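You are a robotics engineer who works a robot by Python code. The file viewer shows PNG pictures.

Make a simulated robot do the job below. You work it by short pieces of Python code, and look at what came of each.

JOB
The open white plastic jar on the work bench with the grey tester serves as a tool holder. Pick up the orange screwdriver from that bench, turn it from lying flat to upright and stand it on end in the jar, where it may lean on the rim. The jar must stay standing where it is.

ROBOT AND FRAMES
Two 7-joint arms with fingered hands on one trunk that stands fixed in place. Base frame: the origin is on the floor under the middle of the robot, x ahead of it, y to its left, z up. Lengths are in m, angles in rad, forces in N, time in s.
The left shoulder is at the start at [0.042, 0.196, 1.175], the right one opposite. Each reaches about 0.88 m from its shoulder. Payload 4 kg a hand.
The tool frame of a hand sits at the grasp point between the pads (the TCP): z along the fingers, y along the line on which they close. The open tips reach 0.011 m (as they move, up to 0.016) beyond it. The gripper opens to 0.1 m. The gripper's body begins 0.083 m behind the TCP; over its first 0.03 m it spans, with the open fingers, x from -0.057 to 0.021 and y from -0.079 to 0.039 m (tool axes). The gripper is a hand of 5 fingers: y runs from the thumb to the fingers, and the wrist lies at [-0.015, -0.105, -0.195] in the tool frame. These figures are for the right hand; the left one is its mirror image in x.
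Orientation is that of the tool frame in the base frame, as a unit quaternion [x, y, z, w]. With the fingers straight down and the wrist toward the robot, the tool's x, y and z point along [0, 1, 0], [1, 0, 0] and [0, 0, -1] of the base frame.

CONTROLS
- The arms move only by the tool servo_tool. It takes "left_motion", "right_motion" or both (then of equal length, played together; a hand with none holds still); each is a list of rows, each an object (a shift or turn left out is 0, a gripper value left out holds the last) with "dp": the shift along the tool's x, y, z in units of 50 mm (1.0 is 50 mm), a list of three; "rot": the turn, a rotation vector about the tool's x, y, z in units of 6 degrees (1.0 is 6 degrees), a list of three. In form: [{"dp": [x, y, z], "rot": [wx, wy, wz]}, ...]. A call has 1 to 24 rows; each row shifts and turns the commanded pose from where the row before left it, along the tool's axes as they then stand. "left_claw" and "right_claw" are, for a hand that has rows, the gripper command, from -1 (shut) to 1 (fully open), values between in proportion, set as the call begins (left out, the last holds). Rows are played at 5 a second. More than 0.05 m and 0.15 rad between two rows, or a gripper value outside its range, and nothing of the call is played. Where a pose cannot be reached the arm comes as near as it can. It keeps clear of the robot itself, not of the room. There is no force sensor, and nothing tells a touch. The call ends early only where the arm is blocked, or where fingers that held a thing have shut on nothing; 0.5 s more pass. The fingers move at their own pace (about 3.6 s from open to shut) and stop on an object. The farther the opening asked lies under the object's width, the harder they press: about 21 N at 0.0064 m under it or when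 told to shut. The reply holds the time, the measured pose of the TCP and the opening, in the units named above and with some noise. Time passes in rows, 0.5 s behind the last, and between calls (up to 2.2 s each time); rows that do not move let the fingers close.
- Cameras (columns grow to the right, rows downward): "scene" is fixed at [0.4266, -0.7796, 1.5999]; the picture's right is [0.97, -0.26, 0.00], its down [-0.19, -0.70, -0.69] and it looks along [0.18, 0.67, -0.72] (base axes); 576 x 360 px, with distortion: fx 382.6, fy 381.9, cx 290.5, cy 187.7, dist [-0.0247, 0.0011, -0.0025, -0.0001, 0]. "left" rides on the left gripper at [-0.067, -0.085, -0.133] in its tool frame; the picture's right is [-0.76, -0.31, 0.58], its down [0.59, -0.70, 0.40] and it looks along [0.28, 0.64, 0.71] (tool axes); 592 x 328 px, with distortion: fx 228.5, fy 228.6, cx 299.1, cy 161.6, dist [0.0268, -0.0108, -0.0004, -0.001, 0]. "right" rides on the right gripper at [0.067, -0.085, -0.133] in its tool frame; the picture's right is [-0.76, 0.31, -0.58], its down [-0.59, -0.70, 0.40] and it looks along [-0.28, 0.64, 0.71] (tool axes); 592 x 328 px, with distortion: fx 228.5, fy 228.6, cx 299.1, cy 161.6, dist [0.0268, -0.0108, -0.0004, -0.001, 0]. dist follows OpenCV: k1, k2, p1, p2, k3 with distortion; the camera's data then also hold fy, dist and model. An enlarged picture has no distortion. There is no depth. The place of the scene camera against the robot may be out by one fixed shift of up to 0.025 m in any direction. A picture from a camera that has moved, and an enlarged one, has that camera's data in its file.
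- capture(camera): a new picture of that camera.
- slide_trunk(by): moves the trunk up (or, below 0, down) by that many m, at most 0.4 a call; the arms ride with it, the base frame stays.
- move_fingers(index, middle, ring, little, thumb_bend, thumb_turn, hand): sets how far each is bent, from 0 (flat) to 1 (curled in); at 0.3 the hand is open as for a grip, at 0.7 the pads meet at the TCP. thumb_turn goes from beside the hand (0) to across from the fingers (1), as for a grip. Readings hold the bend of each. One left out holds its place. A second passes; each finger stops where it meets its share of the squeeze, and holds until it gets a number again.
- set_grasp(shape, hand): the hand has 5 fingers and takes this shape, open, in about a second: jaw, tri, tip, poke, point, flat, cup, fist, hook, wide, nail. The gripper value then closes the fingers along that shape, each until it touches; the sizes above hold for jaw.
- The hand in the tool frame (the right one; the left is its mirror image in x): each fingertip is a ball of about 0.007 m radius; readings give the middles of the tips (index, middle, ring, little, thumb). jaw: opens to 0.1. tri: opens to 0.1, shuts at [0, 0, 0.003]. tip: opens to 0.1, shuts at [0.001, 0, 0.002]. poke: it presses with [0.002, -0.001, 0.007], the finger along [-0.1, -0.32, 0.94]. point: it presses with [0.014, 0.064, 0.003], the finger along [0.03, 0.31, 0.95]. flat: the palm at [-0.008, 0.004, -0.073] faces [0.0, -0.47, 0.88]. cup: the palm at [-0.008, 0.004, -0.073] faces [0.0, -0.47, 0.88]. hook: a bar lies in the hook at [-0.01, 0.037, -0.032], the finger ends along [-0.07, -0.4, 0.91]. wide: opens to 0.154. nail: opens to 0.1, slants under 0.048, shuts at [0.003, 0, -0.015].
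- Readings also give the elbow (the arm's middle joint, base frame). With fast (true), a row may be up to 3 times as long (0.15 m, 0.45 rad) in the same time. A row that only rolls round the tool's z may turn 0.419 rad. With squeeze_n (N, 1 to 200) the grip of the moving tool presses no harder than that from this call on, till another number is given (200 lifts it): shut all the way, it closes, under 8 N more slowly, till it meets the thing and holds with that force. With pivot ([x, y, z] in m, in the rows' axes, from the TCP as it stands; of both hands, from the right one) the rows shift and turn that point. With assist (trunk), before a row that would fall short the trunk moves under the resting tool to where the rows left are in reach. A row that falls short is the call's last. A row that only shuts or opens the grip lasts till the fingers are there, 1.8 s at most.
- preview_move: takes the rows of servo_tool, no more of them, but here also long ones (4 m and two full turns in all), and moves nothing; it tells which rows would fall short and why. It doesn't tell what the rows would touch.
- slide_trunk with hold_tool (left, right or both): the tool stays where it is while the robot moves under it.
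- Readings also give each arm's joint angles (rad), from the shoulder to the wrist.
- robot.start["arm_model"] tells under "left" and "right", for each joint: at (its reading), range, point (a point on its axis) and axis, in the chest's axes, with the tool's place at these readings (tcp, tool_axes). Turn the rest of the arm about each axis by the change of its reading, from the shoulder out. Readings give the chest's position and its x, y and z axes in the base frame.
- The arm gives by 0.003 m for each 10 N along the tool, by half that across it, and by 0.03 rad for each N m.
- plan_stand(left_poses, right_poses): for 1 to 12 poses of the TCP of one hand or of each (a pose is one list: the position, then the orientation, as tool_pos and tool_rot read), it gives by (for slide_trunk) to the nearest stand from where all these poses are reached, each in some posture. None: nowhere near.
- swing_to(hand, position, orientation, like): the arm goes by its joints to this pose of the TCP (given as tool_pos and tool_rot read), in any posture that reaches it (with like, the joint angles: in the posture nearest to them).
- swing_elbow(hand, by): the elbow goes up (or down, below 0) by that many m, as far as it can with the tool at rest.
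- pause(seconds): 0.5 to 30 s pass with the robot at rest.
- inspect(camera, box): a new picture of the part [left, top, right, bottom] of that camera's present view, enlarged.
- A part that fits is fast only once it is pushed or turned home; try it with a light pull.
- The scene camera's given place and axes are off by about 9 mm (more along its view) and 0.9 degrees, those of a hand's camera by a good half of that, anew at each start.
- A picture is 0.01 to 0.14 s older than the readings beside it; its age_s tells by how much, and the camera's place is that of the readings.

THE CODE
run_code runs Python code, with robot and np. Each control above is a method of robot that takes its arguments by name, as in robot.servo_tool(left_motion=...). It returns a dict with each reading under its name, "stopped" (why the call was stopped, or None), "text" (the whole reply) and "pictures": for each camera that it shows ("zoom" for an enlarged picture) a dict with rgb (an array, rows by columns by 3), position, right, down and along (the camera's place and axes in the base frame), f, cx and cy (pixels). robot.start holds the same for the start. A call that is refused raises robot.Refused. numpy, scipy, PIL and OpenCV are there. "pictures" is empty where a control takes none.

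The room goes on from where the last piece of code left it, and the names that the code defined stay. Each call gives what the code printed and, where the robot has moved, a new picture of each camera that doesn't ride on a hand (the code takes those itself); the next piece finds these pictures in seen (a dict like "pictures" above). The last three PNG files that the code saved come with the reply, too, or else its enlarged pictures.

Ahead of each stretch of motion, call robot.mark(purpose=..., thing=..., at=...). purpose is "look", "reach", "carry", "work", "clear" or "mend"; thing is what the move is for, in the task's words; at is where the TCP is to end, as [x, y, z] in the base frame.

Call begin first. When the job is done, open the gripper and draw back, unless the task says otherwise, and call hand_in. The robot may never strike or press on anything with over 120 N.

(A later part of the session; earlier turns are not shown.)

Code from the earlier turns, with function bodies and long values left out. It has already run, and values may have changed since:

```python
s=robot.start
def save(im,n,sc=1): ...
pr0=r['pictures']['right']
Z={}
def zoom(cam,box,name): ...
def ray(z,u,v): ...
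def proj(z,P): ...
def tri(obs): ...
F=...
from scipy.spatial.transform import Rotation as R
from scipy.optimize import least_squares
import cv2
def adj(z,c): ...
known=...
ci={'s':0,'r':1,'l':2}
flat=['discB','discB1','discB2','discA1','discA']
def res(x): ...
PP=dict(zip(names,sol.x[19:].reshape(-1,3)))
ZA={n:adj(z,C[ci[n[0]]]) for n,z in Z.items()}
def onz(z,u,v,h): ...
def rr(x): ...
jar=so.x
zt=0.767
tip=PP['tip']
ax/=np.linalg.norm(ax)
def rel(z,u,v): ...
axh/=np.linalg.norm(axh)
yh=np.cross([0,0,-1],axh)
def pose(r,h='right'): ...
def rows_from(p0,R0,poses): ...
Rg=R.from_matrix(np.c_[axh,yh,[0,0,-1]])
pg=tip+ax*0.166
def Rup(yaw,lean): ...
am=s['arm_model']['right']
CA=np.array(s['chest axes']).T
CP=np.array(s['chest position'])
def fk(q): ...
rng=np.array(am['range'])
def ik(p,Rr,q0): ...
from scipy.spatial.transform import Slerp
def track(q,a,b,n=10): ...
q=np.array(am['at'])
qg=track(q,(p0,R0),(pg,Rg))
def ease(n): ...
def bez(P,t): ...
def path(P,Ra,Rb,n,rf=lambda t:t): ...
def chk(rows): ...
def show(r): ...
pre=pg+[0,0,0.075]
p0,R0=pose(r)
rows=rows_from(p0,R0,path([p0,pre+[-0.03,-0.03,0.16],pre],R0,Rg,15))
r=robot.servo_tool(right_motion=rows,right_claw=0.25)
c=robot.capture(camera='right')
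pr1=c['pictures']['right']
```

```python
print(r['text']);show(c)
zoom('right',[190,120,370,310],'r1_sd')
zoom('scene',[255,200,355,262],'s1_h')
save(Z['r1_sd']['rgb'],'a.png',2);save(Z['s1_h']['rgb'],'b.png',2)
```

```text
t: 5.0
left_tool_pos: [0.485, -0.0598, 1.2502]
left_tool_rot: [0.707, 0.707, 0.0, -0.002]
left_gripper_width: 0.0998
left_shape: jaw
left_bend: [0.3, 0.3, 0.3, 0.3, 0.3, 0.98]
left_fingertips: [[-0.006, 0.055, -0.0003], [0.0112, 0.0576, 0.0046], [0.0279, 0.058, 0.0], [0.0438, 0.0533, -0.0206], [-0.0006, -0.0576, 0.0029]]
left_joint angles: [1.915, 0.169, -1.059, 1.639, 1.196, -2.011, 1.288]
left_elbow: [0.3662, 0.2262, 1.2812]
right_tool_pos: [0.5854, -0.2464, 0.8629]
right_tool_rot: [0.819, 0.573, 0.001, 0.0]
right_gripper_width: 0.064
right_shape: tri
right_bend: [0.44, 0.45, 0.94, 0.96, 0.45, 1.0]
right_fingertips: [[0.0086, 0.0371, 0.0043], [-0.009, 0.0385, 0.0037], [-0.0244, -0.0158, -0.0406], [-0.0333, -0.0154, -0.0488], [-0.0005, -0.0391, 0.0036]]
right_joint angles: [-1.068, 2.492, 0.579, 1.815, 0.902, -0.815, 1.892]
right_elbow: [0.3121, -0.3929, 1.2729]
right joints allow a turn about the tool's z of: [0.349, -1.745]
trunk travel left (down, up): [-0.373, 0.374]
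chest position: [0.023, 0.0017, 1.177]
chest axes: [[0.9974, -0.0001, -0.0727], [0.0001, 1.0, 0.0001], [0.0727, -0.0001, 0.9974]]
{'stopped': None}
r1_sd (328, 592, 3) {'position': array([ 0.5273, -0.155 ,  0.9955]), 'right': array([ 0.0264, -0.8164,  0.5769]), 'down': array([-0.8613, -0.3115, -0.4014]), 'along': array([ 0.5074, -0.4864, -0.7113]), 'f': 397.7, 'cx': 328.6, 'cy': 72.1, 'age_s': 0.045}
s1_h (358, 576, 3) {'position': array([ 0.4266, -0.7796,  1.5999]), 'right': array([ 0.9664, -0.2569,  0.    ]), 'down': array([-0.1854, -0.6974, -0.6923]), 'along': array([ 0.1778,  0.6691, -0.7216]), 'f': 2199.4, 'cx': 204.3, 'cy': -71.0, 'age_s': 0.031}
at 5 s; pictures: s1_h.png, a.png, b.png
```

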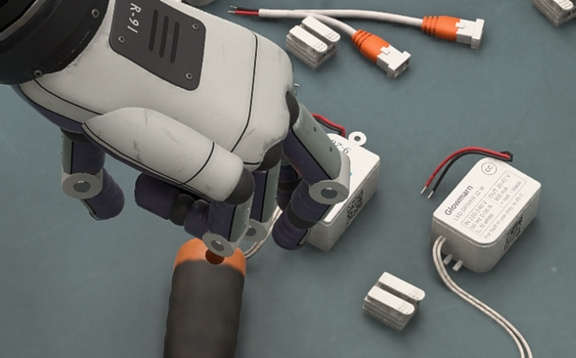

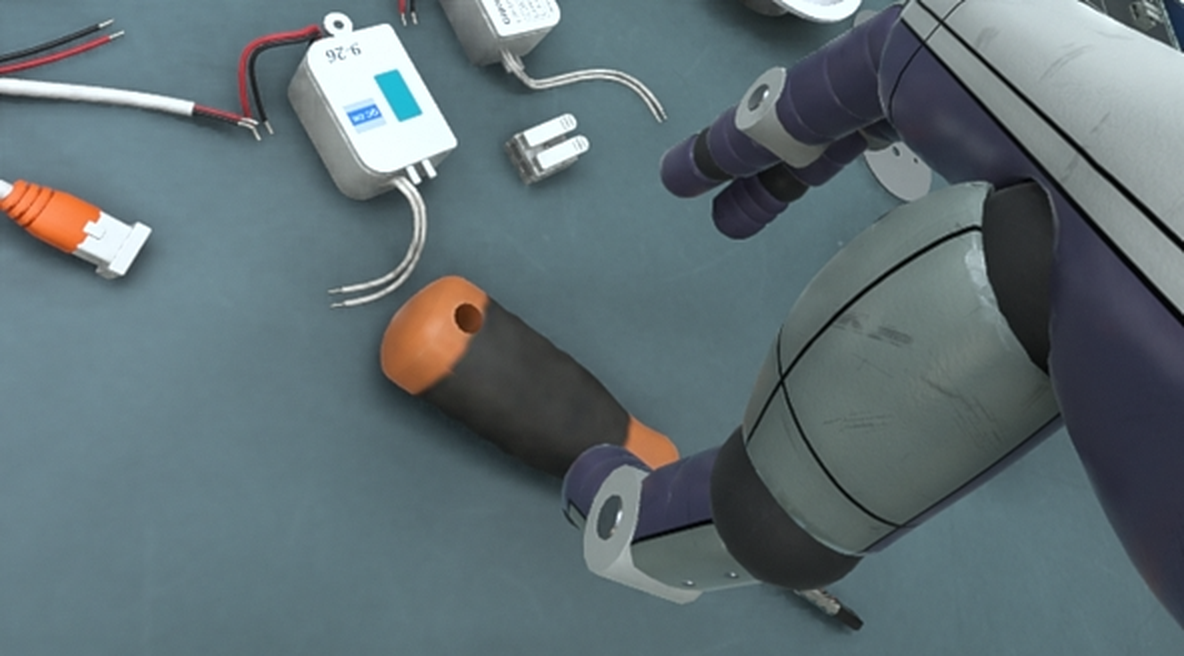

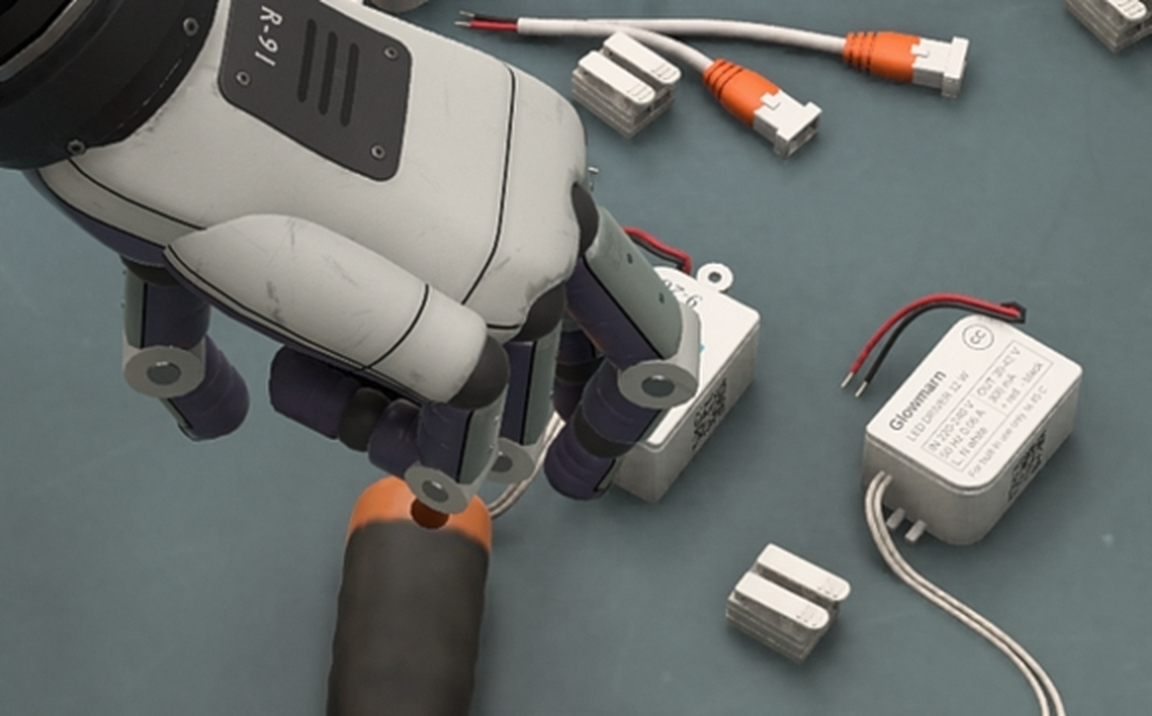

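```python
def camR(z): 
    M=np.c_[z['right'],z['down'],z['along']];return R.from_matrix(M).as_matrix()
def adj2(z,c):
    M=camR(z);w=dict(z);w['position']=z['position']+M@c[:3];M2=M@R.from_rotvec(c[3:]).as_matrix()
    w['right'],w['down'],w['along']=M2.T;return w
ps,Rs=pose(s);cam_t=Rs.inv().apply(pr0['position']-ps);cam_R=Rs.as_matrix().T@camR(pr0);print(cam_t)
def tool_from_cam(z):
    Rt=R.from_matrix(camR(z)@cam_R.T);return z['position']-Rt.apply(cam_t),Rt
pt,Rt=tool_from_cam(Z['r1_sd']);print(pt,Rt.as_quat(),tool_from_cam(pr1)[0])
ft=Rt.apply(r['right_fingertips'])+pt
F['tip'].append(('r1_sd',430.5,314));F['hole'].append(('r1_sd',233.5,159));F['wire'].append(('r1_sd',332,60));F['blk'].append(('r1_sd',418.5,304.5))
F['wire2a']=[('r1_sd',164,145.5),('r_sd',198,35),('l_sd',145.5,207)]
F['wire2b']=[('r1_sd',165.5,152.5),('r_sd',196,40),('l_sd',151,208.5)]
F['eye']=[('r1_sd',168.5,11.5),('s1_h',357.5,138),('l_sd',66.5,151)]
F['teal']=[('r1_sd',199,47.5),('s_sd',370.5,22.5),('l_sd',99.5,150)]
known2=known+[('s1_h',108,202,ft[4]),('s1_h',289,233,ft[1]),('r1_sd',344,85,ft[0]),('r1_sd',370,106,ft[1])]
for n,u,v,Q in known2[4:]: print(n,u,v,proj(Z[n],np.array(Q)).round(1))
names=list(F)
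def res(x):
    C=x[:18].reshape(3,6);P=x[19:].reshape(-1,3);zt=x[18];r=[]
    A={n:adj2(z,C[ci[n[0]]]) for n,z in Z.items()}
    for i,k in enumerate(names):
        for n,u,v in F[k]:
            r+=list((proj(A[n],P[i])-[u,v])/(1.0 if 'disc' in k else 1.5))
        if k in flat:r.append((P[i,2]-zt)/0.0005)
    for n,u,v,Q in known2: r+=list((proj(A[n],np.array(Q))-[u,v])/(5 if n in('s_lh','s_rh') else 2.5))
    r+=list(C[0,:3]/0.016)+list(C[0,3:]/0.01)
    for j in(1,2): r+=list(C[j,:3]/0.003)+list(C[j,3:]/0.006)
    return np.array(r)
x0=np.r_[np.zeros(18),0.76,np.concatenate([tri(F[k])[0] for k in names])]
sol=least_squares(res,x0);C=sol.x[:18].reshape(3,6);print(sol.cost,C.round(4),sol.x[18])
PP=dict(zip(names,sol.x[19:].reshape(-1,3)))
sd=np.sqrt(np.diag(np.linalg.inv(sol.jac.T@sol.jac)))
for i,k in enumerate(names):print(k,PP[k].round(4),sd[19+3*i:22+3*i].round(4))
ZA={n:adj2(z,C[ci[n[0]]]) for n,z in Z.items()}
jar=least_squares(rr,[0.67,-0.5,0.85,0.045]).x;print('jar',jar)
tip=PP['tip'];ax=PP['junc']-tip;ax/=np.linalg.norm(ax);print('axis',ax)
sil={'s_sd':[(270,76),(315,82),(265,118),(310,122),(266,150),(301,154)],'l_sd':[(185,169),(196,208),(240,157),(245,198),(272,154),(282,186)],'r_sd':[(210,73),(260,50),(240,118),(291,92),(273,152),(311,131)],'r1_sd':[(209,197),(245,148),(250,222),(282,176)]}
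for n,pts in sil.items(): print(n,np.array([rel(ZA[n],*q) for q in pts]).tolist())
```

```text
[ 0.06570865 -0.08699135 -0.13527017]
[ 0.58650285 -0.2468916   0.86046632] [8.19968297e-01 5.72407894e-01 1.08971944e-04 1.08796409e-03] [ 0.58650285 -0.2468916   0.86046632]
s1_h 108 202 [153.6 193.6]
s1_h 289 233 [337.3 223.8]
r1_sd 344 85 [330.8  77.1]
r1_sd 370 106 [358.7  95.1]
11.705359126049872 [[ 0.021  -0.0133  0.0004 -0.0103 -0.0017 -0.0002]
 [-0.0047 -0.0043 -0.0023  0.0028 -0.0061 -0.0035]
 [-0.0002  0.0025 -0.0026 -0.0008  0.0047  0.0034]] 0.7588864884239526
tip [ 0.5285 -0.4031  0.7625] [0.0009 0.0011 0.0014]
blk [ 0.5339 -0.3882  0.766 ] [0.0009 0.0011 0.0014]
junc [ 0.5633 -0.3083  0.7723] [0.001  0.0011 0.0019]
hole [ 0.5988 -0.2266  0.7896] [0.0009 0.0009 0.0016]
discB [ 0.8234 -0.4703  0.7588] [0.0014 0.001  0.0018]
discB1 [ 0.8235 -0.4537  0.7589] [0.0014 0.001  0.0018]
discB2 [ 0.8236 -0.4867  0.7588] [0.0014 0.001  0.0018]
discA1 [ 0.7531 -0.4486  0.759 ] [0.0012 0.0009 0.0017]
discA [ 0.7531 -0.4651  0.7589] [0.0012 0.001  0.0017]
wire [ 0.714  -0.312   0.7586] [0.0012 0.001  0.0017]
wire2a [ 0.6071 -0.1946  0.7601] [0.0012 0.001  0.0024]
wire2b [ 0.6032 -0.1965  0.7601] [0.0012 0.001  0.0024]
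eye [ 0.6825 -0.1736  0.7815] [0.0011 0.001  0.0018]
teal [ 0.6645 -0.1959  0.7829] [0.0012 0.001  0.002 ]
jar [ 0.65456546 -0.48380323  0.86529753  0.04090232]
axis [0.34279742 0.93446909 0.09621562]
s_sd [[0.1883, 0.0141], [0.1873, -0.0191], [0.1542, 0.0142], [0.1548, -0.0181], [0.1296, 0.0109], [0.1294, -0.0139]]
l_sd [[0.1867, -0.0176], [0.1887, 0.0156], [0.1476, -0.0174], [0.1542, 0.0154], [0.1268, -0.0143], [0.1283, 0.0119]]
r_sd [[0.1866, 0.0155], [0.1866, -0.0171], [0.1539, 0.0165], [0.1547, -0.0178], [0.1262, 0.0123], [0.1272, -0.0141]]
r1_sd [[0.1887, 0.0153], [0.1885, -0.0169], [0.16, 0.0146], [0.1593, -0.0164]]
at 5 s; pictures: none, as the robot has not moved
```

```python
zt=0.759
qn=np.array(r['right_joint angles']);print('fk',fk(qn)[0],fk(qn)[1].as_quat())
axh=np.array([ax[0],ax[1],0]);axh/=np.linalg.norm(axh);yh=np.cross([0,0,-1],axh)
Rg2=R.from_matrix(np.c_[ax,yh,np.cross(ax,yh)])
pg2=tip+ax*0.170+yh*0.001;print(pg2);pg2[2]=0.7765
p0,R0=pose(r)
print(robot.preview_move(right_motion=rows_from(p0,R0,path([p0,pg2],R0,Rg2,7)))['text'])
for yaw in(0,10,20,40,60):
    top=np.array([jar[0],jar[1],jar[2]+0.17+0.035])
    ps=path([p0,pg2],R0,Rg2,3)+path([pg2,pg2+[0,0,0.2],top+[-0.02,0.08,0.04],top],Rg2,Rup(yaw,0),20,lambda t:(t-0.05)/0.95)
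    print(yaw,robot.preview_move(right_motion=rows_from(p0,R0,ps)))
    q=qn
    for a,b in ps:q=ik(a,b,q)
    print(q.round(2),fk(q)[2][[3,5]].round(2).tolist())
```

```text
fk [ 0.5856756  -0.24539313  0.86479127] [0.81992779 0.57246379 0.00146726 0.00121774]
[ 0.58769943 -0.24459873  0.77890463]
right hand would fall short: row 5, 6, 7 (row 5: joint 1, 2 at its end (1 is at the shoulder); short by 0.014 m and 0.017 rad; another posture of the arm reaches the last pose; with assist the robot looks for a place from which the rows are in reach)
right fingertips at the last pose, as now bent (base frame): [[0.626, -0.251, 0.773], [0.62, -0.267, 0.771], [0.563, -0.267, 0.815], [0.559, -0.276, 0.822], [0.551, -0.232, 0.773]]
0 {'stopped': None, 'text': 'right hand would fall short: row 2, 3, 18, 19, 20, 21, 22 (row 2: joint 1, 2 at its end (1 is at the shoulder); short by 0.009 m and 0.0 rad; another posture of the arm reaches the last pose; with assist the robot looks for a place from which the rows are in reach)\nright fingertips at the last pose, as now bent (base frame): [[0.657, -0.524, 1.079], [0.657, -0.524, 1.061], [0.613, -0.47, 1.046], [0.605, -0.47, 1.037], [0.657, -0.447, 1.07]]', 'right hand would fall short': 'row 2, 3, 18, 19, 20, 21, 22 (row 2: joint 1, 2 at its end (1 is at the shoulder); short by 0.009 m and 0.0 rad; another posture of the arm reaches the last pose; with assist the robot looks for a place from which the rows are in reach)', 'right fingertips at the last pose, as now bent (base frame)': [[0.657, -0.524, 1.079], [0.657, -0.524, 1.061], [0.613, -0.47, 1.046], [0.605, -0.47, 1.037], [0.657, -0.447, 1.07]], 'pictures': {}}
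[-1.15  1.8   1.11  1.83  0.21 -1.04  3.  ] [[0.14, -0.52, 1.2], [0.44, -0.41, 1.16]]
10 {'stopped': None, 'text': 'right hand would fall short: row 2, 3, 18, 19, 20, 21, 22 (row 2: joint 1, 2 at its end (1 is at the shoulder); short by 0.009 m and 0.0 rad; another posture of the arm reaches the last pose; with assist the robot looks for a place from which the rows are in reach)\nright fingertips at the last pose, as now bent (base frame): [[0.664, -0.523, 1.079], [0.664, -0.523, 1.061], [0.61, -0.477, 1.046], [0.602, -0.479, 1.037], [0.65, -0.447, 1.07]]', 'right hand would fall short': 'row 2, 3, 18, 19, 20, 21, 22 (row 2: joint 1, 2 at its end (1 is at the shoulder); short by 0.009 m and 0.0 rad; another posture of the arm reaches the last pose; with assist the robot looks for a place from which the rows are in reach)', 'right fingertips at the last pose, as now bent (base frame)': [[0.664, -0.523, 1.079], [0.664, -0.523, 1.061], [0.61, -0.477, 1.046], [0.602, -0.479, 1.037], [0.65, -0.447, 1.07]], 'pictures': {}}
[-1.15  1.74  1.1   1.8   0.18 -0.8   3.  ] [[0.13, -0.53, 1.19], [0.43, -0.44, 1.15]]
20 {'stopped': None, 'text': 'right hand would fall short: row 2, 3, 19, 20, 21, 22 (row 2: joint 1, 2 at its end (1 is at the shoulder); short by 0.009 m and 0.0 rad; another posture of the arm reaches the last pose; with assist the robot looks for a place from which the rows are in reach)\nright fingertips at the last pose, as now bent (base frame): [[0.67, -0.52, 1.079], [0.67, -0.52, 1.061], [0.609, -0.485, 1.046], [0.602, -0.488, 1.037], [0.643, -0.448, 1.07]]', 'right hand would fall short': 'row 2, 3, 19, 20, 21, 22 (row 2: joint 1, 2 at its end (1 is at the shoulder); short by 0.009 m and 0.0 rad; another posture of the arm reaches the last pose; with assist the robot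 looks for a place from which the rows are in reach)', 'right fingertips at the last pose, as now bent (base frame)': [[0.67, -0.52, 1.079], [0.67, -0.52, 1.061], [0.609, -0.485, 1.046], [0.602, -0.488, 1.037], [0.643, -0.448, 1.07]], 'pictures': {}}
[-1.15  1.7   1.09  1.75  0.17 -0.55  3.  ] [[0.11, -0.53, 1.19], [0.42, -0.47, 1.14]]
40 {'stopped': None, 'text': 'right hand would fall short: row 2, 3, 19, 20, 21, 22 (row 2: joint 1, 2 at its end (1 is at the shoulder); short by 0.009 m and 0.0 rad; another posture of the arm reaches the last pose; with assist the robot looks for a place from which the rows are in reach)\nright fingertips at the last pose, as now bent (base frame): [[0.681, -0.513, 1.079], [0.681, -0.512, 1.061], [0.612, -0.5, 1.046], [0.606, -0.505, 1.037], [0.631, -0.454, 1.07]]', 'right hand would fall short': 'row 2, 3, 19, 20, 21, 22 (row 2: joint 1, 2 at its end (1 is at the shoulder); short by 0.009 m and 0.0 rad; another posture of the arm reaches the last pose; with assist the robot looks for a place from which the rows are in reach)', 'right fingertips at the last pose, as now bent (base frame)': [[0.681, -0.513, 1.079], [0.681, -0.512, 1.061], [0.612, -0.5, 1.046], [0.606, -0.505, 1.037], [0.631, -0.454, 1.07]], 'pictures': {}}
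[-1.15  1.7   1.04  1.54  0.18 -0.01  3.  ] [[0.11, -0.53, 1.19], [0.43, -0.54, 1.13]]
60 {'stopped': None, 'text': 'right hand would fall short: row 2, 3 (row 2: joint 1, 2 at its end (1 is at the shoulder); short by 0.009 m and 0.0 rad; another posture of the arm reaches the last pose; with assist the robot looks for a place from which the rows are in reach)\nright fingertips at the last pose, as now bent (base frame): [[0.689, -0.502, 1.079], [0.689, -0.502, 1.061], [0.619, -0.513, 1.046], [0.615, -0.52, 1.037], [0.622, -0.464, 1.07]]', 'right hand would fall short': 'row 2, 3 (row 2: joint 1, 2 at its end (1 is at the shoulder); short by 0.009 m and 0.0 rad; another posture of the arm reaches the last pose; with assist the robot looks for a place from which the rows are in reach)', 'right fingertips at the last pose, as now bent (base frame)': [[0.689, -0.502, 1.079], [0.689, -0.502, 1.061], [0.619, -0.513, 1.046], [0.615, -0.52, 1.037], [0.622, -0.464, 1.07]], 'pictures': {}}
[-1.15  2.03  0.5   1.07  1.13  0.85  2.38] [[0.21, -0.5, 1.21], [0.47, -0.6, 1.06]]
at 5 s; pictures: scene
```

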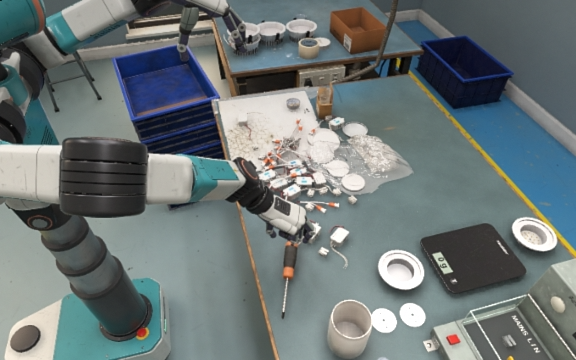

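```python
pa,Ra,_=fk(qn);q=qn.copy()
def jac(q):
    a,b,_=fk(q);J=[]
    for i in range(7):
        d=np.zeros(7);d[i]=1e-5;a2,b2,_=fk(q+d);J.append(np.r_[a2-a,(b2*b.inv()).as_rotvec()]/1e-5)
    return np.array(J).T
prev=None
for k in range(120):
    J=jac(q);n=np.linalg.svd(J)[2][-1]
    if prev is None:
        if fk(q+n*0.01)[2][3][2]>fk(q)[2][3][2]:n=-n
    elif n@prev<0:n=-n
    prev=n;q=q+n*0.04
    a,b,P=fk(q);q=q+np.linalg.pinv(jac(q))@np.r_[pa-a,(Ra*b.inv()).as_rotvec()]
    if k%8==0:print(q.round(2),P[3].round(3))
```

```text
[-1.08  2.48  0.6   1.82  0.9  -0.83  1.87] [ 0.309 -0.393  1.267]
[-1.21  2.37  0.81  1.82  0.87 -0.95  1.75] [ 0.298 -0.419  1.231]
[-1.36  2.29  1.03  1.82  0.83 -1.06  1.64] [ 0.287 -0.436  1.195]
[-1.52  2.24  1.26  1.82  0.78 -1.15  1.54] [ 0.277 -0.446  1.161]
[-1.7   2.22  1.49  1.82  0.73 -1.23  1.45] [ 0.268 -0.45   1.128]
[-1.88  2.22  1.73  1.82  0.68 -1.3   1.36] [ 0.26  -0.449  1.095]
[-2.05  2.25  1.96  1.82  0.62 -1.37  1.26] [ 0.251 -0.443  1.061]
[-2.21  2.31  2.18  1.82  0.54 -1.44  1.15] [ 0.243 -0.432  1.026]
[-2.35  2.4   2.4   1.82  0.45 -1.51  1.03] [ 0.234 -0.412  0.99 ]
[-2.46  2.51  2.59  1.82  0.35 -1.57  0.88] [ 0.227 -0.383  0.955]
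[-2.55  2.65  2.77  1.82  0.22 -1.62  0.72] [ 0.221 -0.346  0.923]
[-2.6   2.81  2.93  1.82  0.09 -1.65  0.55] [ 0.217 -0.3    0.898]
[-2.62  2.98  3.08  1.82 -0.06 -1.65  0.37] [ 0.217 -0.249  0.884]
[-2.62  3.14  3.23  1.82 -0.2  -1.63  0.19] [ 0.219 -0.196  0.88 ]
[-2.59  3.31  3.38  1.82 -0.33 -1.58  0.01] [ 0.225 -0.143  0.888]
at 5 s; pictures: none, as the robot has not moved
```

```python
def final(yaw,lean=18,off=0.006):
    u=np.array([np.cos(np.radians(yaw)),np.sin(np.radians(yaw)),0]);Rf=Rup(yaw,lean)
    tp=np.array([jar[0],jar[1],zt+0.005])-u*off
    return tp+Rf.apply([0.17,0,0]),Rf
for dz in(0.086,0.14,0.2):
  for yaw in(30,45,60,70):
    top=np.array([jar[0],jar[1],jar[2]+0.17+0.03])
    pf,Rf=final(yaw)
    top2=np.array([jar[0],jar[1],jar[2]+0.03])+Rup(yaw,8).apply([0.17,0,0])
    ps=[(pg2,Rg2)]+path([pg2,pg2+[0,0,0.2],top2+[-0.02,0.08,0.04],top2],Rg2,Rup(yaw,8),15,lambda t:(t-0.05)/0.95)+path([top2,pf],Rup(yaw,8),Rf,5)+[(pf+Rf.apply([0.02,0,-0.08]),Rf)]
    ps=[(a+[0,0,dz],b) for a,b in ps]
    print(dz,yaw,robot.preview_move(right_motion=rows_from(p0,R0,ps))['text'].split('\n')[0][:130])
    q=qn;Q=[]
    for a,b in ps:q=ik(a,b,q);Q.append(q)
    Q=np.array(Q);print('   ',Q[15].round(2),Q[20].round(2),(fk(Q[20])[2][[3,5]]-[0,0,dz]).round(2).tolist(),'maxstep',np.abs(np.diff(Q,axis=0)).max().round(2))
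print(robot.plan_stand(right_poses=[list(pg2)+list(Rg2.as_quat()),list(final(45)[0])+list(final(45)[1].as_quat())])['text'])
```

```text
0.086 30 right hand would fall short: row 17, 18, 19, 20, 21, 22 (row 17: joint 1, 7 at its end (1 is at the shoulder); short by 0.016 m an
    [-1.15  1.78  1.14  1.62  0.16 -0.36  3.  ] [-1.15  1.92  0.88  1.53  0.19 -0.37  3.  ] [[0.18, -0.51, 1.12], [0.48, -0.47, 1.01]] maxstep 0.22
0.086 45 right hand would fall short: row 15, 17, 18, 19, 20, 21, 22 (row 15: joint 1 at its end (1 is at the shoulder); short by 0.004 m a
    [-1.15  1.79  1.12  1.46  2.86 -0.05  0.27] [-1.15  1.99  0.68  1.36  1.68  0.27  1.54] [[0.2, -0.5, 1.12], [0.48, -0.51, 0.97]] maxstep 1.37
0.086 60 right hand would fall short: row 14, 15, 16, 17, 18, 19, 20, 21, 22 (row 14: joint 1, 5 at its end (1 is at the shoulder); short b
    [-1.15  1.81  1.17  1.3   2.86 -0.42  0.24] [-1.15  1.87  0.92  1.39  2.86 -0.24  0.14] [[0.17, -0.52, 1.11], [0.47, -0.53, 1.03]] maxstep 0.31
0.086 70 right hand would fall short: row 13, 14, 15, 16, 17, 18, 19, 20, 21, 22 (row 13: joint 1, 5 at its end (1 is at the shoulder); sho
    [-1.15  1.85  1.2   1.19  2.86 -0.65  0.21] [-1.15  1.87  0.95  1.33  2.86 -0.44  0.07] [[0.17, -0.52, 1.12], [0.47, -0.54, 1.04]] maxstep 0.28
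0.14 30 right hand would fall short: row 21 (row 21: joint 1, 7 at its end (1 is at the shoulder); short by 0.016 m and 0.0 rad; another p
    [-0.95  1.8   1.03  1.61  0.4  -0.37  2.8 ] [-1.15  1.9   0.96  1.55  0.17 -0.38  3.  ] [[0.17, -0.51, 1.06], [0.48, -0.47, 0.98]] maxstep 0.39
0.14 45 right hand would fall short: row 20 (row 20: joint 1, 5 at its end (1 is at the shoulder); short by 0.007 m and 0.0 rad; another p
    [-1.03  1.8   1.11  1.44  2.16 -0.14  0.99] [-1.14  1.9   0.89  1.41  1.55  0.07  1.57] [[0.17, -0.51, 1.06], [0.48, -0.51, 0.97]] maxstep 0.83
0.14 60 right hand would fall short: row 16, 17, 18, 19, 20, 21, 22 (row 16: joint 1, 5 at its end (1 is at the shoulder); short by 0.005 
    [-1.15  1.85  1.25  1.21  2.86 -0.51  0.25] [-1.15  1.87  1.    1.34  2.86 -0.32  0.14] [[0.17, -0.51, 1.06], [0.48, -0.54, 1.0]] maxstep 0.23
0.14 70 right hand would fall short: row 14, 15, 16, 17, 18, 19, 20, 21, 22 (row 14: joint 1, 5 at its end (1 is at the shoulder); short b
    [-1.15  1.9   1.28  1.08  2.86 -0.75  0.23] [-1.15  1.88  1.03  1.26  2.86 -0.53  0.09] [[0.17, -0.51, 1.07], [0.48, -0.56, 1.02]] maxstep 0.24
0.2 30 every row is in reach
    [-0.76  1.84  0.95  1.57  0.71 -0.4   2.53] [-1.05  1.88  0.98  1.56  0.41 -0.4   2.76] [[0.17, -0.51, 1.02], [0.48, -0.46, 0.97]] maxstep 0.49
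0.2 45 every row is in reach
    [-0.82  1.84  1.    1.4   2.06 -0.24  1.15] [-0.96  1.89  0.84  1.43  1.99 -0.06  1.15] [[0.16, -0.51, 1.02], [0.48, -0.51, 0.97]] maxstep 0.23
0.2 60 right hand would fall short: row 21 (row 21: joint 1, 5 at its end (1 is at the shoulder); short by 0.016 m and 0.017 rad; another
    [-1.1   1.9   1.31  1.13  2.74 -0.59  0.4 ] [-1.15  1.89  1.09  1.25  2.86 -0.42  0.16] [[0.17, -0.51, 1.01], [0.49, -0.55, 0.98]] maxstep 0.22
0.2 70 right hand would fall short: row 17, 18, 19, 20, 21, 22 (row 17: joint 1, 5 at its end (1 is at the shoulder); short by 0.009 m an
    [-1.15  1.98  1.36  0.91  2.86 -0.87  0.25] [-1.15  1.92  1.12  1.16  2.86 -0.64  0.11] [[0.18, -0.51, 1.01], [0.49, -0.57, 1.0]] maxstep 0.26
by: -0.1
at 5 s; pictures: scene
```

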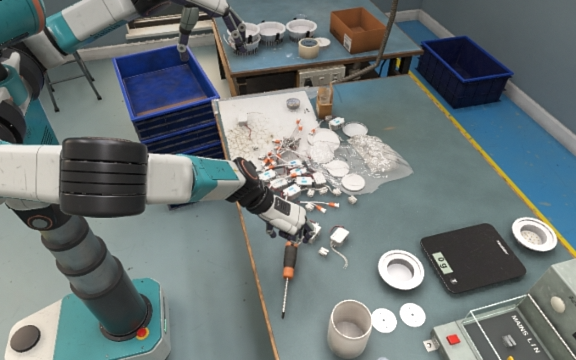

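```python
dz=0.06
up=np.array([0,0,dz])
qL=track(qn,(pa,Ra),(pg2+[0,0,0.13]+up,Rg2));print('lift',qL.round(2))
for yaw in(0,10,20,30):
    Rt_=Rup(yaw,6);top2=np.array([jar[0],jar[1],jar[2]+0.05])+Rt_.apply([0.17,0,0])
    for seed in([0.44,0.48,0.13,1.75,-0.43,-0.82,2.29],[0.5,0.9,-0.2,1.75,0,-0.7,2.3],[0.45,1.2,-0.3,1.75,0.2,-0.7,2.4]):
        q1=np.array(seed)
        for _ in range(3):q1=ik(top2+up,Rt_,q1)
        T=[];TP=[]
        for t in np.linspace(0,1,9):
            a,b,_=fk(qL+(q1-qL)*t);T.append(a-up);TP.append(a-up+b.apply([-0.17,0,0]))
        pf,Rf=final(yaw);q2=track(q1,(top2+up,Rt_),(pf+up,Rf))
        print(yaw,q1.round(2),q2.round(2));print('  tcp',np.round(T,2).tolist());print('  tip',np.round(TP,2).tolist())
print(robot.preview_move(right_motion=rows_from(p0,R0,path([p0,pg2+up],R0,Rg2,5)))['text'])
```

```text
lift [-0.83  2.4   0.59  1.88  1.14 -0.8   1.69]
0 [ 0.66  0.56  0.05  1.74 -0.24 -1.06  2.09] [ 0.57  0.5  -0.01  1.5  -0.33 -0.93  2.13]
  tcp [[0.59, -0.24, 0.91], [0.61, -0.36, 0.99], [0.61, -0.46, 1.04], [0.59, -0.54, 1.07], [0.57, -0.59, 1.07], [0.57, -0.61, 1.06], [0.59, -0.6, 1.05], [0.63, -0.55, 1.05], [0.67, -0.48, 1.08]]
  tip [[0.53, -0.4, 0.89], [0.53, -0.5, 0.95], [0.51, -0.58, 0.98], [0.49, -0.64, 0.98], [0.47, -0.67, 0.96], [0.49, -0.67, 0.92], [0.52, -0.64, 0.89], [0.59, -0.57, 0.89], [0.65, -0.48, 0.92]]
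0 [ 0.68  0.79 -0.17  1.74 -0.18 -1.11  2.36] [ 0.6   0.7  -0.27  1.5  -0.26 -0.99  2.39]
  tcp [[0.59, -0.24, 0.91], [0.61, -0.36, 0.98], [0.6, -0.46, 1.03], [0.59, -0.53, 1.06], [0.57, -0.58, 1.06], [0.57, -0.6, 1.05], [0.59, -0.59, 1.04], [0.63, -0.55, 1.05], [0.67, -0.48, 1.08]]
  tip [[0.53, -0.4, 0.89], [0.53, -0.5, 0.95], [0.5, -0.58, 0.97], [0.48, -0.63, 0.97], [0.47, -0.66, 0.95], [0.48, -0.66, 0.92], [0.52, -0.62, 0.89], [0.58, -0.57, 0.89], [0.65, -0.48, 0.92]]
0 [ 0.73  0.91 -0.33  1.74 -0.14 -1.13  2.51] [ 0.66  0.81 -0.44  1.5  -0.21 -1.02  2.53]
  tcp [[0.59, -0.24, 0.91], [0.61, -0.36, 0.98], [0.6, -0.46, 1.03], [0.58, -0.54, 1.05], [0.57, -0.59, 1.06], [0.57, -0.6, 1.05], [0.59, -0.59, 1.04], [0.63, -0.55, 1.05], [0.67, -0.48, 1.08]]
  tip [[0.53, -0.4, 0.89], [0.52, -0.5, 0.94], [0.5, -0.58, 0.97], [0.47, -0.63, 0.97], [0.46, -0.66, 0.94], [0.48, -0.65, 0.91], [0.52, -0.62, 0.89], [0.58, -0.56, 0.89], [0.65, -0.48, 0.92]]
10 [ 0.61  0.7   0.04  1.74  0.02 -0.94  2.06] [ 0.52  0.62 -0.05  1.52 -0.09 -0.81  2.06]
  tcp [[0.59, -0.24, 0.91], [0.61, -0.35, 0.98], [0.61, -0.44, 1.04], [0.59, -0.51, 1.07], [0.58, -0.56, 1.07], [0.58, -0.58, 1.06], [0.59, -0.58, 1.05], [0.63, -0.54, 1.06], [0.67, -0.48, 1.08]]
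  tip [[0.53, -0.4, 0.89], [0.53, -0.49, 0.94], [0.51, -0.57, 0.97], [0.5, -0.62, 0.98], [0.49, -0.65, 0.96], [0.5, -0.65, 0.93], [0.53, -0.62, 0.9], [0.59, -0.56, 0.89], [0.65, -0.48, 0.92]]
10 [ 0.62  0.9  -0.15  1.74  0.03 -0.93  2.32] [ 0.56  0.79 -0.27  1.52 -0.08 -0.82  2.31]
  tcp [[0.59, -0.24, 0.91], [0.61, -0.35, 0.98], [0.61, -0.44, 1.03], [0.59, -0.51, 1.06], [0.58, -0.56, 1.06], [0.58, -0.58, 1.06], [0.6, -0.57, 1.05], [0.63, -0.54, 1.06], [0.67, -0.48, 1.08]]
  tip [[0.53, -0.4, 0.89], [0.53, -0.49, 0.94], [0.51, -0.56, 0.97], [0.49, -0.61, 0.97], [0.48, -0.64, 0.95], [0.5, -0.64, 0.92], [0.53, -0.61, 0.9], [0.59, -0.56, 0.89], [0.65, -0.48, 0.92]]
10 [ 0.66  1.01 -0.29  1.74  0.03 -0.93  2.47] [ 0.61  0.88 -0.41  1.52 -0.08 -0.83  2.45]
  tcp [[0.59, -0.24, 0.91], [0.61, -0.35, 0.97], [0.61, -0.44, 1.02], [0.59, -0.51, 1.05], [0.58, -0.56, 1.06], [0.58, -0.58, 1.06], [0.6, -0.57, 1.05], [0.63, -0.54, 1.06], [0.67, -0.48, 1.08]]
  tip [[0.53, -0.4, 0.89], [0.53, -0.49, 0.94], [0.51, -0.56, 0.97], [0.49, -0.61, 0.97], [0.48, -0.64, 0.95], [0.49, -0.64, 0.92], [0.53, -0.61, 0.9], [0.59, -0.56, 0.89], [0.65, -0.48, 0.92]]
20 [ 0.56  0.87 -0.    1.7   0.3  -0.77  2.03] [ 0.5   0.76 -0.12  1.51  0.17 -0.66  1.98]
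  tcp [[0.59, -0.24, 0.91], [0.61, -0.34, 0.98], [0.61, -0.42, 1.03], [0.6, -0.49, 1.06], [0.59, -0.54, 1.07], [0.59, -0.56, 1.07], [0.6, -0.56, 1.06], [0.63, -0.53, 1.06], [0.67, -0.48, 1.08]]
  tip [[0.53, -0.4, 0.89], [0.53, -0.48, 0.94], [0.52, -0.55, 0.97], [0.5, -0.6, 0.97], [0.5, -0.63, 0.96], [0.51, -0.63, 0.93], [0.54, -0.6, 0.91], [0.59, -0.56, 0.9], [0.65, -0.48, 0.92]]
20 [ 0.59  1.03 -0.18  1.7   0.26 -0.72  2.27] [ 0.54  0.89 -0.31  1.51  0.12 -0.64  2.22]
  tcp [[0.59, -0.24, 0.91], [0.61, -0.34, 0.97], [0.61, -0.42, 1.02], [0.6, -0.49, 1.06], [0.59, -0.54, 1.07], [0.59, -0.56, 1.07], [0.6, -0.56, 1.06], [0.63, -0.53, 1.06], [0.67, -0.48, 1.08]]
  tip [[0.53, -0.4, 0.89], [0.53, -0.48, 0.94], [0.52, -0.55, 0.96], [0.5, -0.59, 0.97], [0.5, -0.62, 0.95], [0.51, -0.62, 0.93], [0.54, -0.6, 0.91], [0.59, -0.55, 0.9], [0.65, -0.48, 0.92]]
20 [ 0.63  1.1  -0.29  1.7   0.23 -0.7   2.4 ] [ 0.58  0.96 -0.42  1.51  0.1  -0.63  2.34]
  tcp [[0.59, -0.24, 0.91], [0.61, -0.34, 0.97], [0.61, -0.42, 1.02], [0.6, -0.49, 1.05], [0.59, -0.54, 1.07], [0.59, -0.56, 1.07], [0.6, -0.56, 1.06], [0.63, -0.53, 1.06], [0.67, -0.48, 1.08]]
  tip [[0.53, -0.4, 0.89], [0.53, -0.48, 0.94], [0.52, -0.55, 0.96], [0.5, -0.59, 0.96], [0.5, -0.62, 0.95], [0.51, -0.62, 0.93], [0.54, -0.6, 0.91], [0.59, -0.55, 0.9], [0.65, -0.48, 0.92]]
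30 [ 0.56  1.06 -0.13  1.63  0.61 -0.54  1.96] [ 0.52  0.92 -0.27  1.46  0.47 -0.47  1.87]
  tcp [[0.59, -0.24, 0.91], [0.61, -0.33, 0.97], [0.61, -0.41, 1.02], [0.6, -0.47, 1.06], [0.6, -0.52, 1.07], [0.59, -0.55, 1.07], [0.61, -0.55, 1.07], [0.63, -0.52, 1.07], [0.67, -0.47, 1.08]]
  tip [[0.53, -0.4, 0.89], [0.53, -0.48, 0.93], [0.52, -0.54, 0.96], [0.51, -0.58, 0.97], [0.51, -0.61, 0.95], [0.52, -0.61, 0.93], [0.55, -0.59, 0.91], [0.6, -0.55, 0.91], [0.65, -0.48, 0.92]]
30 [ 0.63  1.18 -0.31  1.63  0.53 -0.47  2.19] [ 0.58  1.02 -0.44  1.46  0.38 -0.43  2.1 ]
  tcp [[0.59, -0.24, 0.91], [0.61, -0.33, 0.97], [0.61, -0.41, 1.02], [0.61, -0.48, 1.06], [0.6, -0.52, 1.07], [0.6, -0.55, 1.07], [0.61, -0.55, 1.07], [0.63, -0.52, 1.07], [0.67, -0.47, 1.08]]
  tip [[0.53, -0.4, 0.89], [0.53, -0.48, 0.93], [0.52, -0.54, 0.96], [0.51, -0.59, 0.96], [0.51, -0.61, 0.95], [0.52, -0.61, 0.93], [0.55, -0.59, 0.91], [0.6, -0.55, 0.91], [0.65, -0.48, 0.92]]
30 [ 0.66  1.22 -0.39  1.63  0.49 -0.45  2.28] [ 0.61  1.05 -0.51  1.46  0.34 -0.41  2.19]
  tcp [[0.59, -0.24, 0.91], [0.61, -0.33, 0.97], [0.61, -0.41, 1.02], [0.61, -0.48, 1.06], [0.6, -0.53, 1.07], [0.6, -0.55, 1.07], [0.61, -0.55, 1.07], [0.63, -0.53, 1.07], [0.67, -0.47, 1.08]]
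  tip [[0.53, -0.4, 0.89], [0.53, -0.48, 0.93], [0.52, -0.54, 0.96], [0.51, -0.59, 0.96], [0.51, -0.61, 0.95], [0.52, -0.62, 0.93], [0.55, -0.6, 0.91], [0.6, -0.55, 0.91], [0.65, -0.48, 0.92]]
every row is in reach
right fingertips at the last pose, as now bent (base frame): [[0.626, -0.251, 0.833], [0.62, -0.268, 0.831], [0.563, -0.267, 0.875], [0.559, -0.276, 0.882], [0.551, -0.233, 0.833]]
at 5 s; pictures: scene
```

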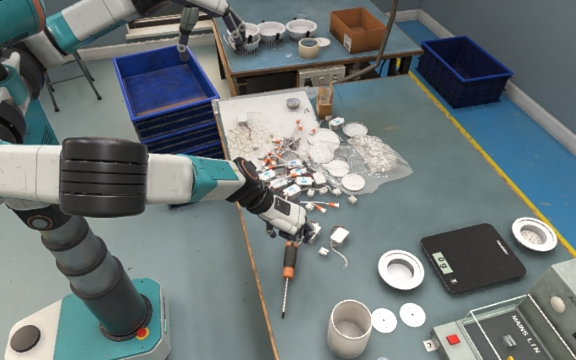

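```python
robot.mark(purpose='reach',thing='orange screwdriver',at=pg2.tolist())
r=robot.slide_trunk(by=-0.055);show(r);print(r['chest axes'])
zoom('right',[190,120,370,310],'r2_sd')
zoom('scene',[245,200,345,262],'s2_h')
def overlay(n,pts,fn,col=(0,255,0)):
    za=adj2(Z[n],C[ci[n[0]]]);im=cv2.resize(Z[n]['rgb'],None,fx=2,fy=2,interpolation=cv2.INTER_CUBIC)
    for a in proj(za,np.array(pts)): cv2.circle(im,(int(2*a[0]),int(2*a[1])),3,col,-1)
    save(im,fn)
p0,R0=pose(r)
pts=list(R0.apply(r['right_fingertips'])+p0)+[PP['hole'],PP['tip'],PP['wire2a'],PP['wire'],PP['eye']]+[tip+ax*t+yh*0.001 for t in(0.1,0.13,0.15,0.17,0.203)]
overlay('r2_sd',pts,'a.png');overlay('s2_h',pts,'b.png')
print(robot.preview_move(right_motion=rows_from(p0,R0,path([p0,pg2],R0,Rg2,5)))['text'])
```

```text
{'stopped': None, 't': 6.3, 'right_tool_pos': [0.584, -0.2485, 0.8092], 'right_tool_rot': [0.819, 0.573, 0.001, 0.001], 'right_gripper_width': 0.064, 'right_shape': 'tri', 'right_bend': [0.44, 0.45, 0.94, 0.96, 0.45, 1.0], 'right_fingertips': [[0.0086, 0.0371, 0.0043], [-0.009, 0.0385, 0.0037], [-0.0244, -0.0158, -0.0406], [-0.0333, -0.0154, -0.0488], [-0.0005, -0.0391, 0.0036]], 'right_joint angles': [-1.052, 2.433, 0.632, 1.859, 0.873, -0.871, 1.869], 'right_elbow': [0.3143, -0.4098, 1.206], 'chest position': [0.0331, 0.0002, 1.1215]}
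[[0.9942, -0.0001, -0.1079], [0.0001, 1.0, -0.0001], [0.1079, 0.0001, 0.9942]]
r2_sd (328, 592, 3) {'position': array([ 0.5262, -0.1578,  0.9427]), 'right': array([ 0.0261, -0.8164,  0.5768]), 'down': array([-0.8625, -0.31  , -0.3998]), 'along': array([ 0.5052, -0.4871, -0.7123]), 'f': 397.7, 'cx': 328.6, 'cy': 72.1, 'age_s': 0.037}
s2_h (358, 576, 3) {'position': array([ 0.4266, -0.7796,  1.5999]), 'right': array([ 0.9664, -0.2569,  0.    ]), 'down': array([-0.1854, -0.6974, -0.6923]), 'along': array([ 0.1778,  0.6691, -0.7216]), 'f': 2199.4, 'cx': 262.0, 'cy': -71.0, 'age_s': 0.023}
every row is in reach
right fingertips at the last pose, as now bent (base frame): [[0.627, -0.248, 0.772], [0.621, -0.265, 0.77], [0.564, -0.265, 0.813], [0.56, -0.274, 0.82], [0.552, -0.23, 0.772]]
at 6 s; pictures: scene, s2_h.png, a.png, b.png
```

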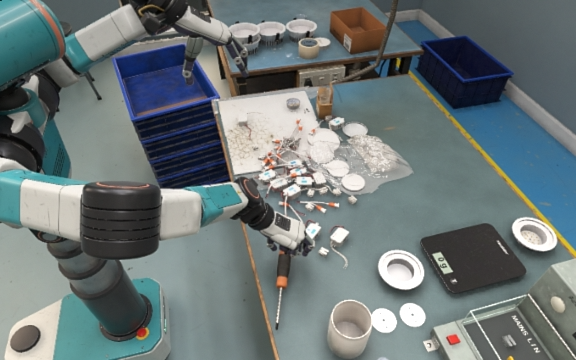

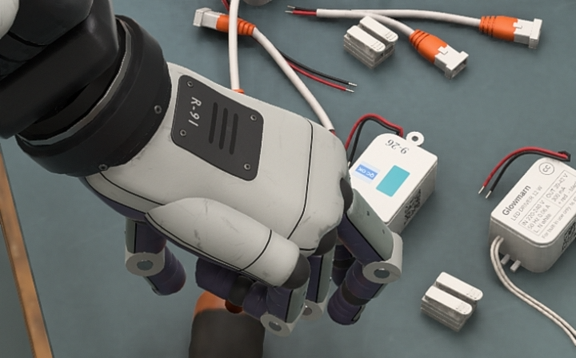

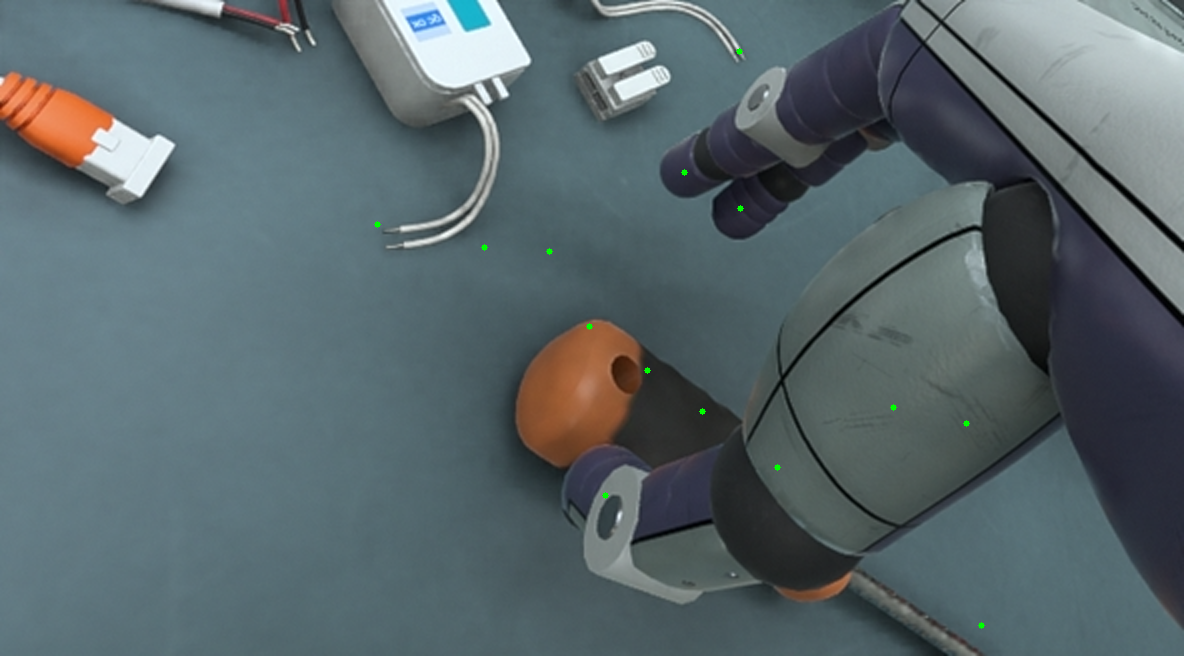

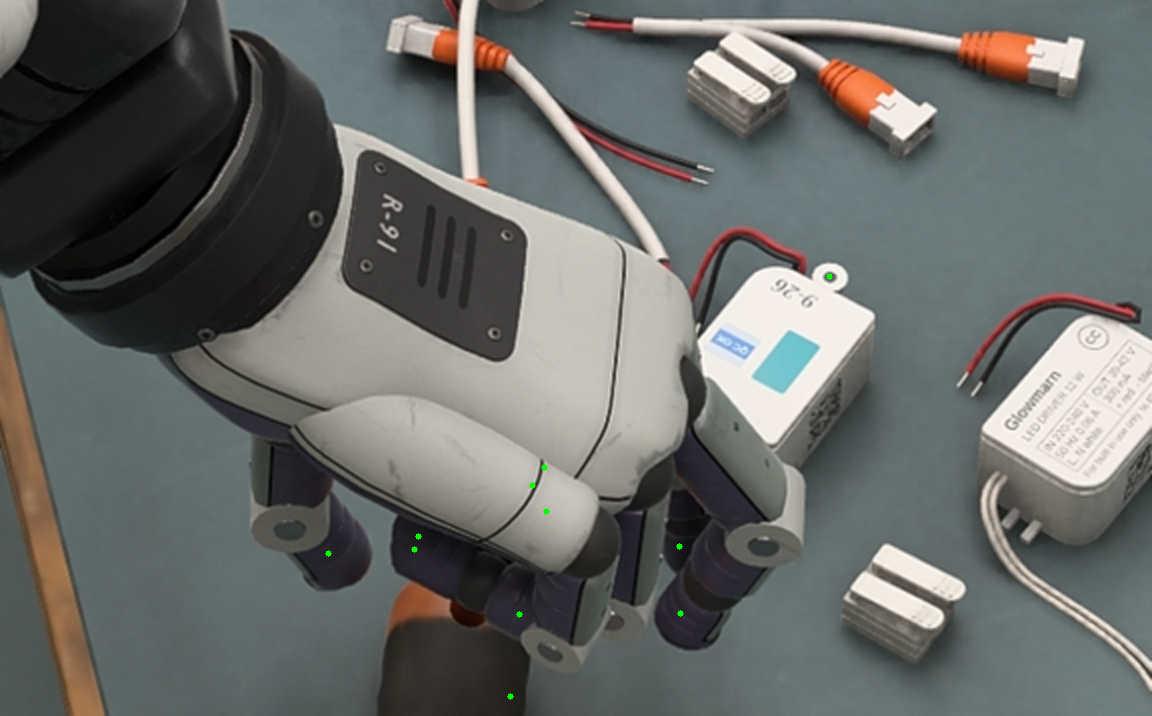

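```python
print(r['text'])
zoom('scene',[235,240,335,340],'s3_sd')
c=robot.capture(camera='left');pl2=c['pictures']['left'];save(pl2['rgb'],'left.png',2)
c=robot.capture(camera='right');pr2=c['pictures']['right'];save(pr2['rgb'],'right.png',2)
save(Z['s3_sd']['rgb'],'a.png',2)
```

```text
t: 6.3
left_tool_pos: [0.4851, -0.0582, 1.1963]
left_tool_rot: [0.707, 0.707, 0.001, -0.001]
left_gripper_width: 0.0998
left_shape: jaw
left_bend: [0.3, 0.3, 0.3, 0.3, 0.3, 0.98]
left_fingertips: [[-0.006, 0.055, -0.0003], [0.0112, 0.0576, 0.0046], [0.0279, 0.058, 0.0], [0.0438, 0.0533, -0.0206], [-0.0006, -0.0576, 0.0029]]
left_joint angles: [1.969, 0.178, -1.07, 1.67, 1.229, -2.012, 1.325]
left_elbow: [0.3777, 0.2314, 1.229]
right_tool_pos: [0.584, -0.2485, 0.8092]
right_tool_rot: [0.819, 0.573, 0.001, 0.001]
right_gripper_width: 0.064
right_shape: tri
right_bend: [0.44, 0.45, 0.94, 0.96, 0.45, 1.0]
right_fingertips: [[0.0086, 0.0371, 0.0043], [-0.009, 0.0385, 0.0037], [-0.0244, -0.0158, -0.0406], [-0.0333, -0.0154, -0.0488], [-0.0005, -0.0391, 0.0036]]
right_joint angles: [-1.052, 2.433, 0.632, 1.859, 0.873, -0.871, 1.869]
right_elbow: [0.3143, -0.4098, 1.206]
trunk travel left (down, up): [-0.318, 0.429]
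chest position: [0.0331, 0.0002, 1.1215]
chest axes: [[0.9942, -0.0001, -0.1079], [0.0001, 1.0, -0.0001], [0.1079, 0.0001, 0.9942]]
s3_sd (358, 576, 3) {'position': array([ 0.4266, -0.7796,  1.5999]), 'right': array([ 0.9664, -0.2569,  0.    ]), 'down': array([-0.1854, -0.6974, -0.6923]), 'along': array([ 0.1778,  0.6691, -0.7216]), 'f': 1353.7, 'cx': 307.5, 'cy': -185.8, 'age_s': 0.023}
at 6 s; pictures: left.png, right.png, a.png
```

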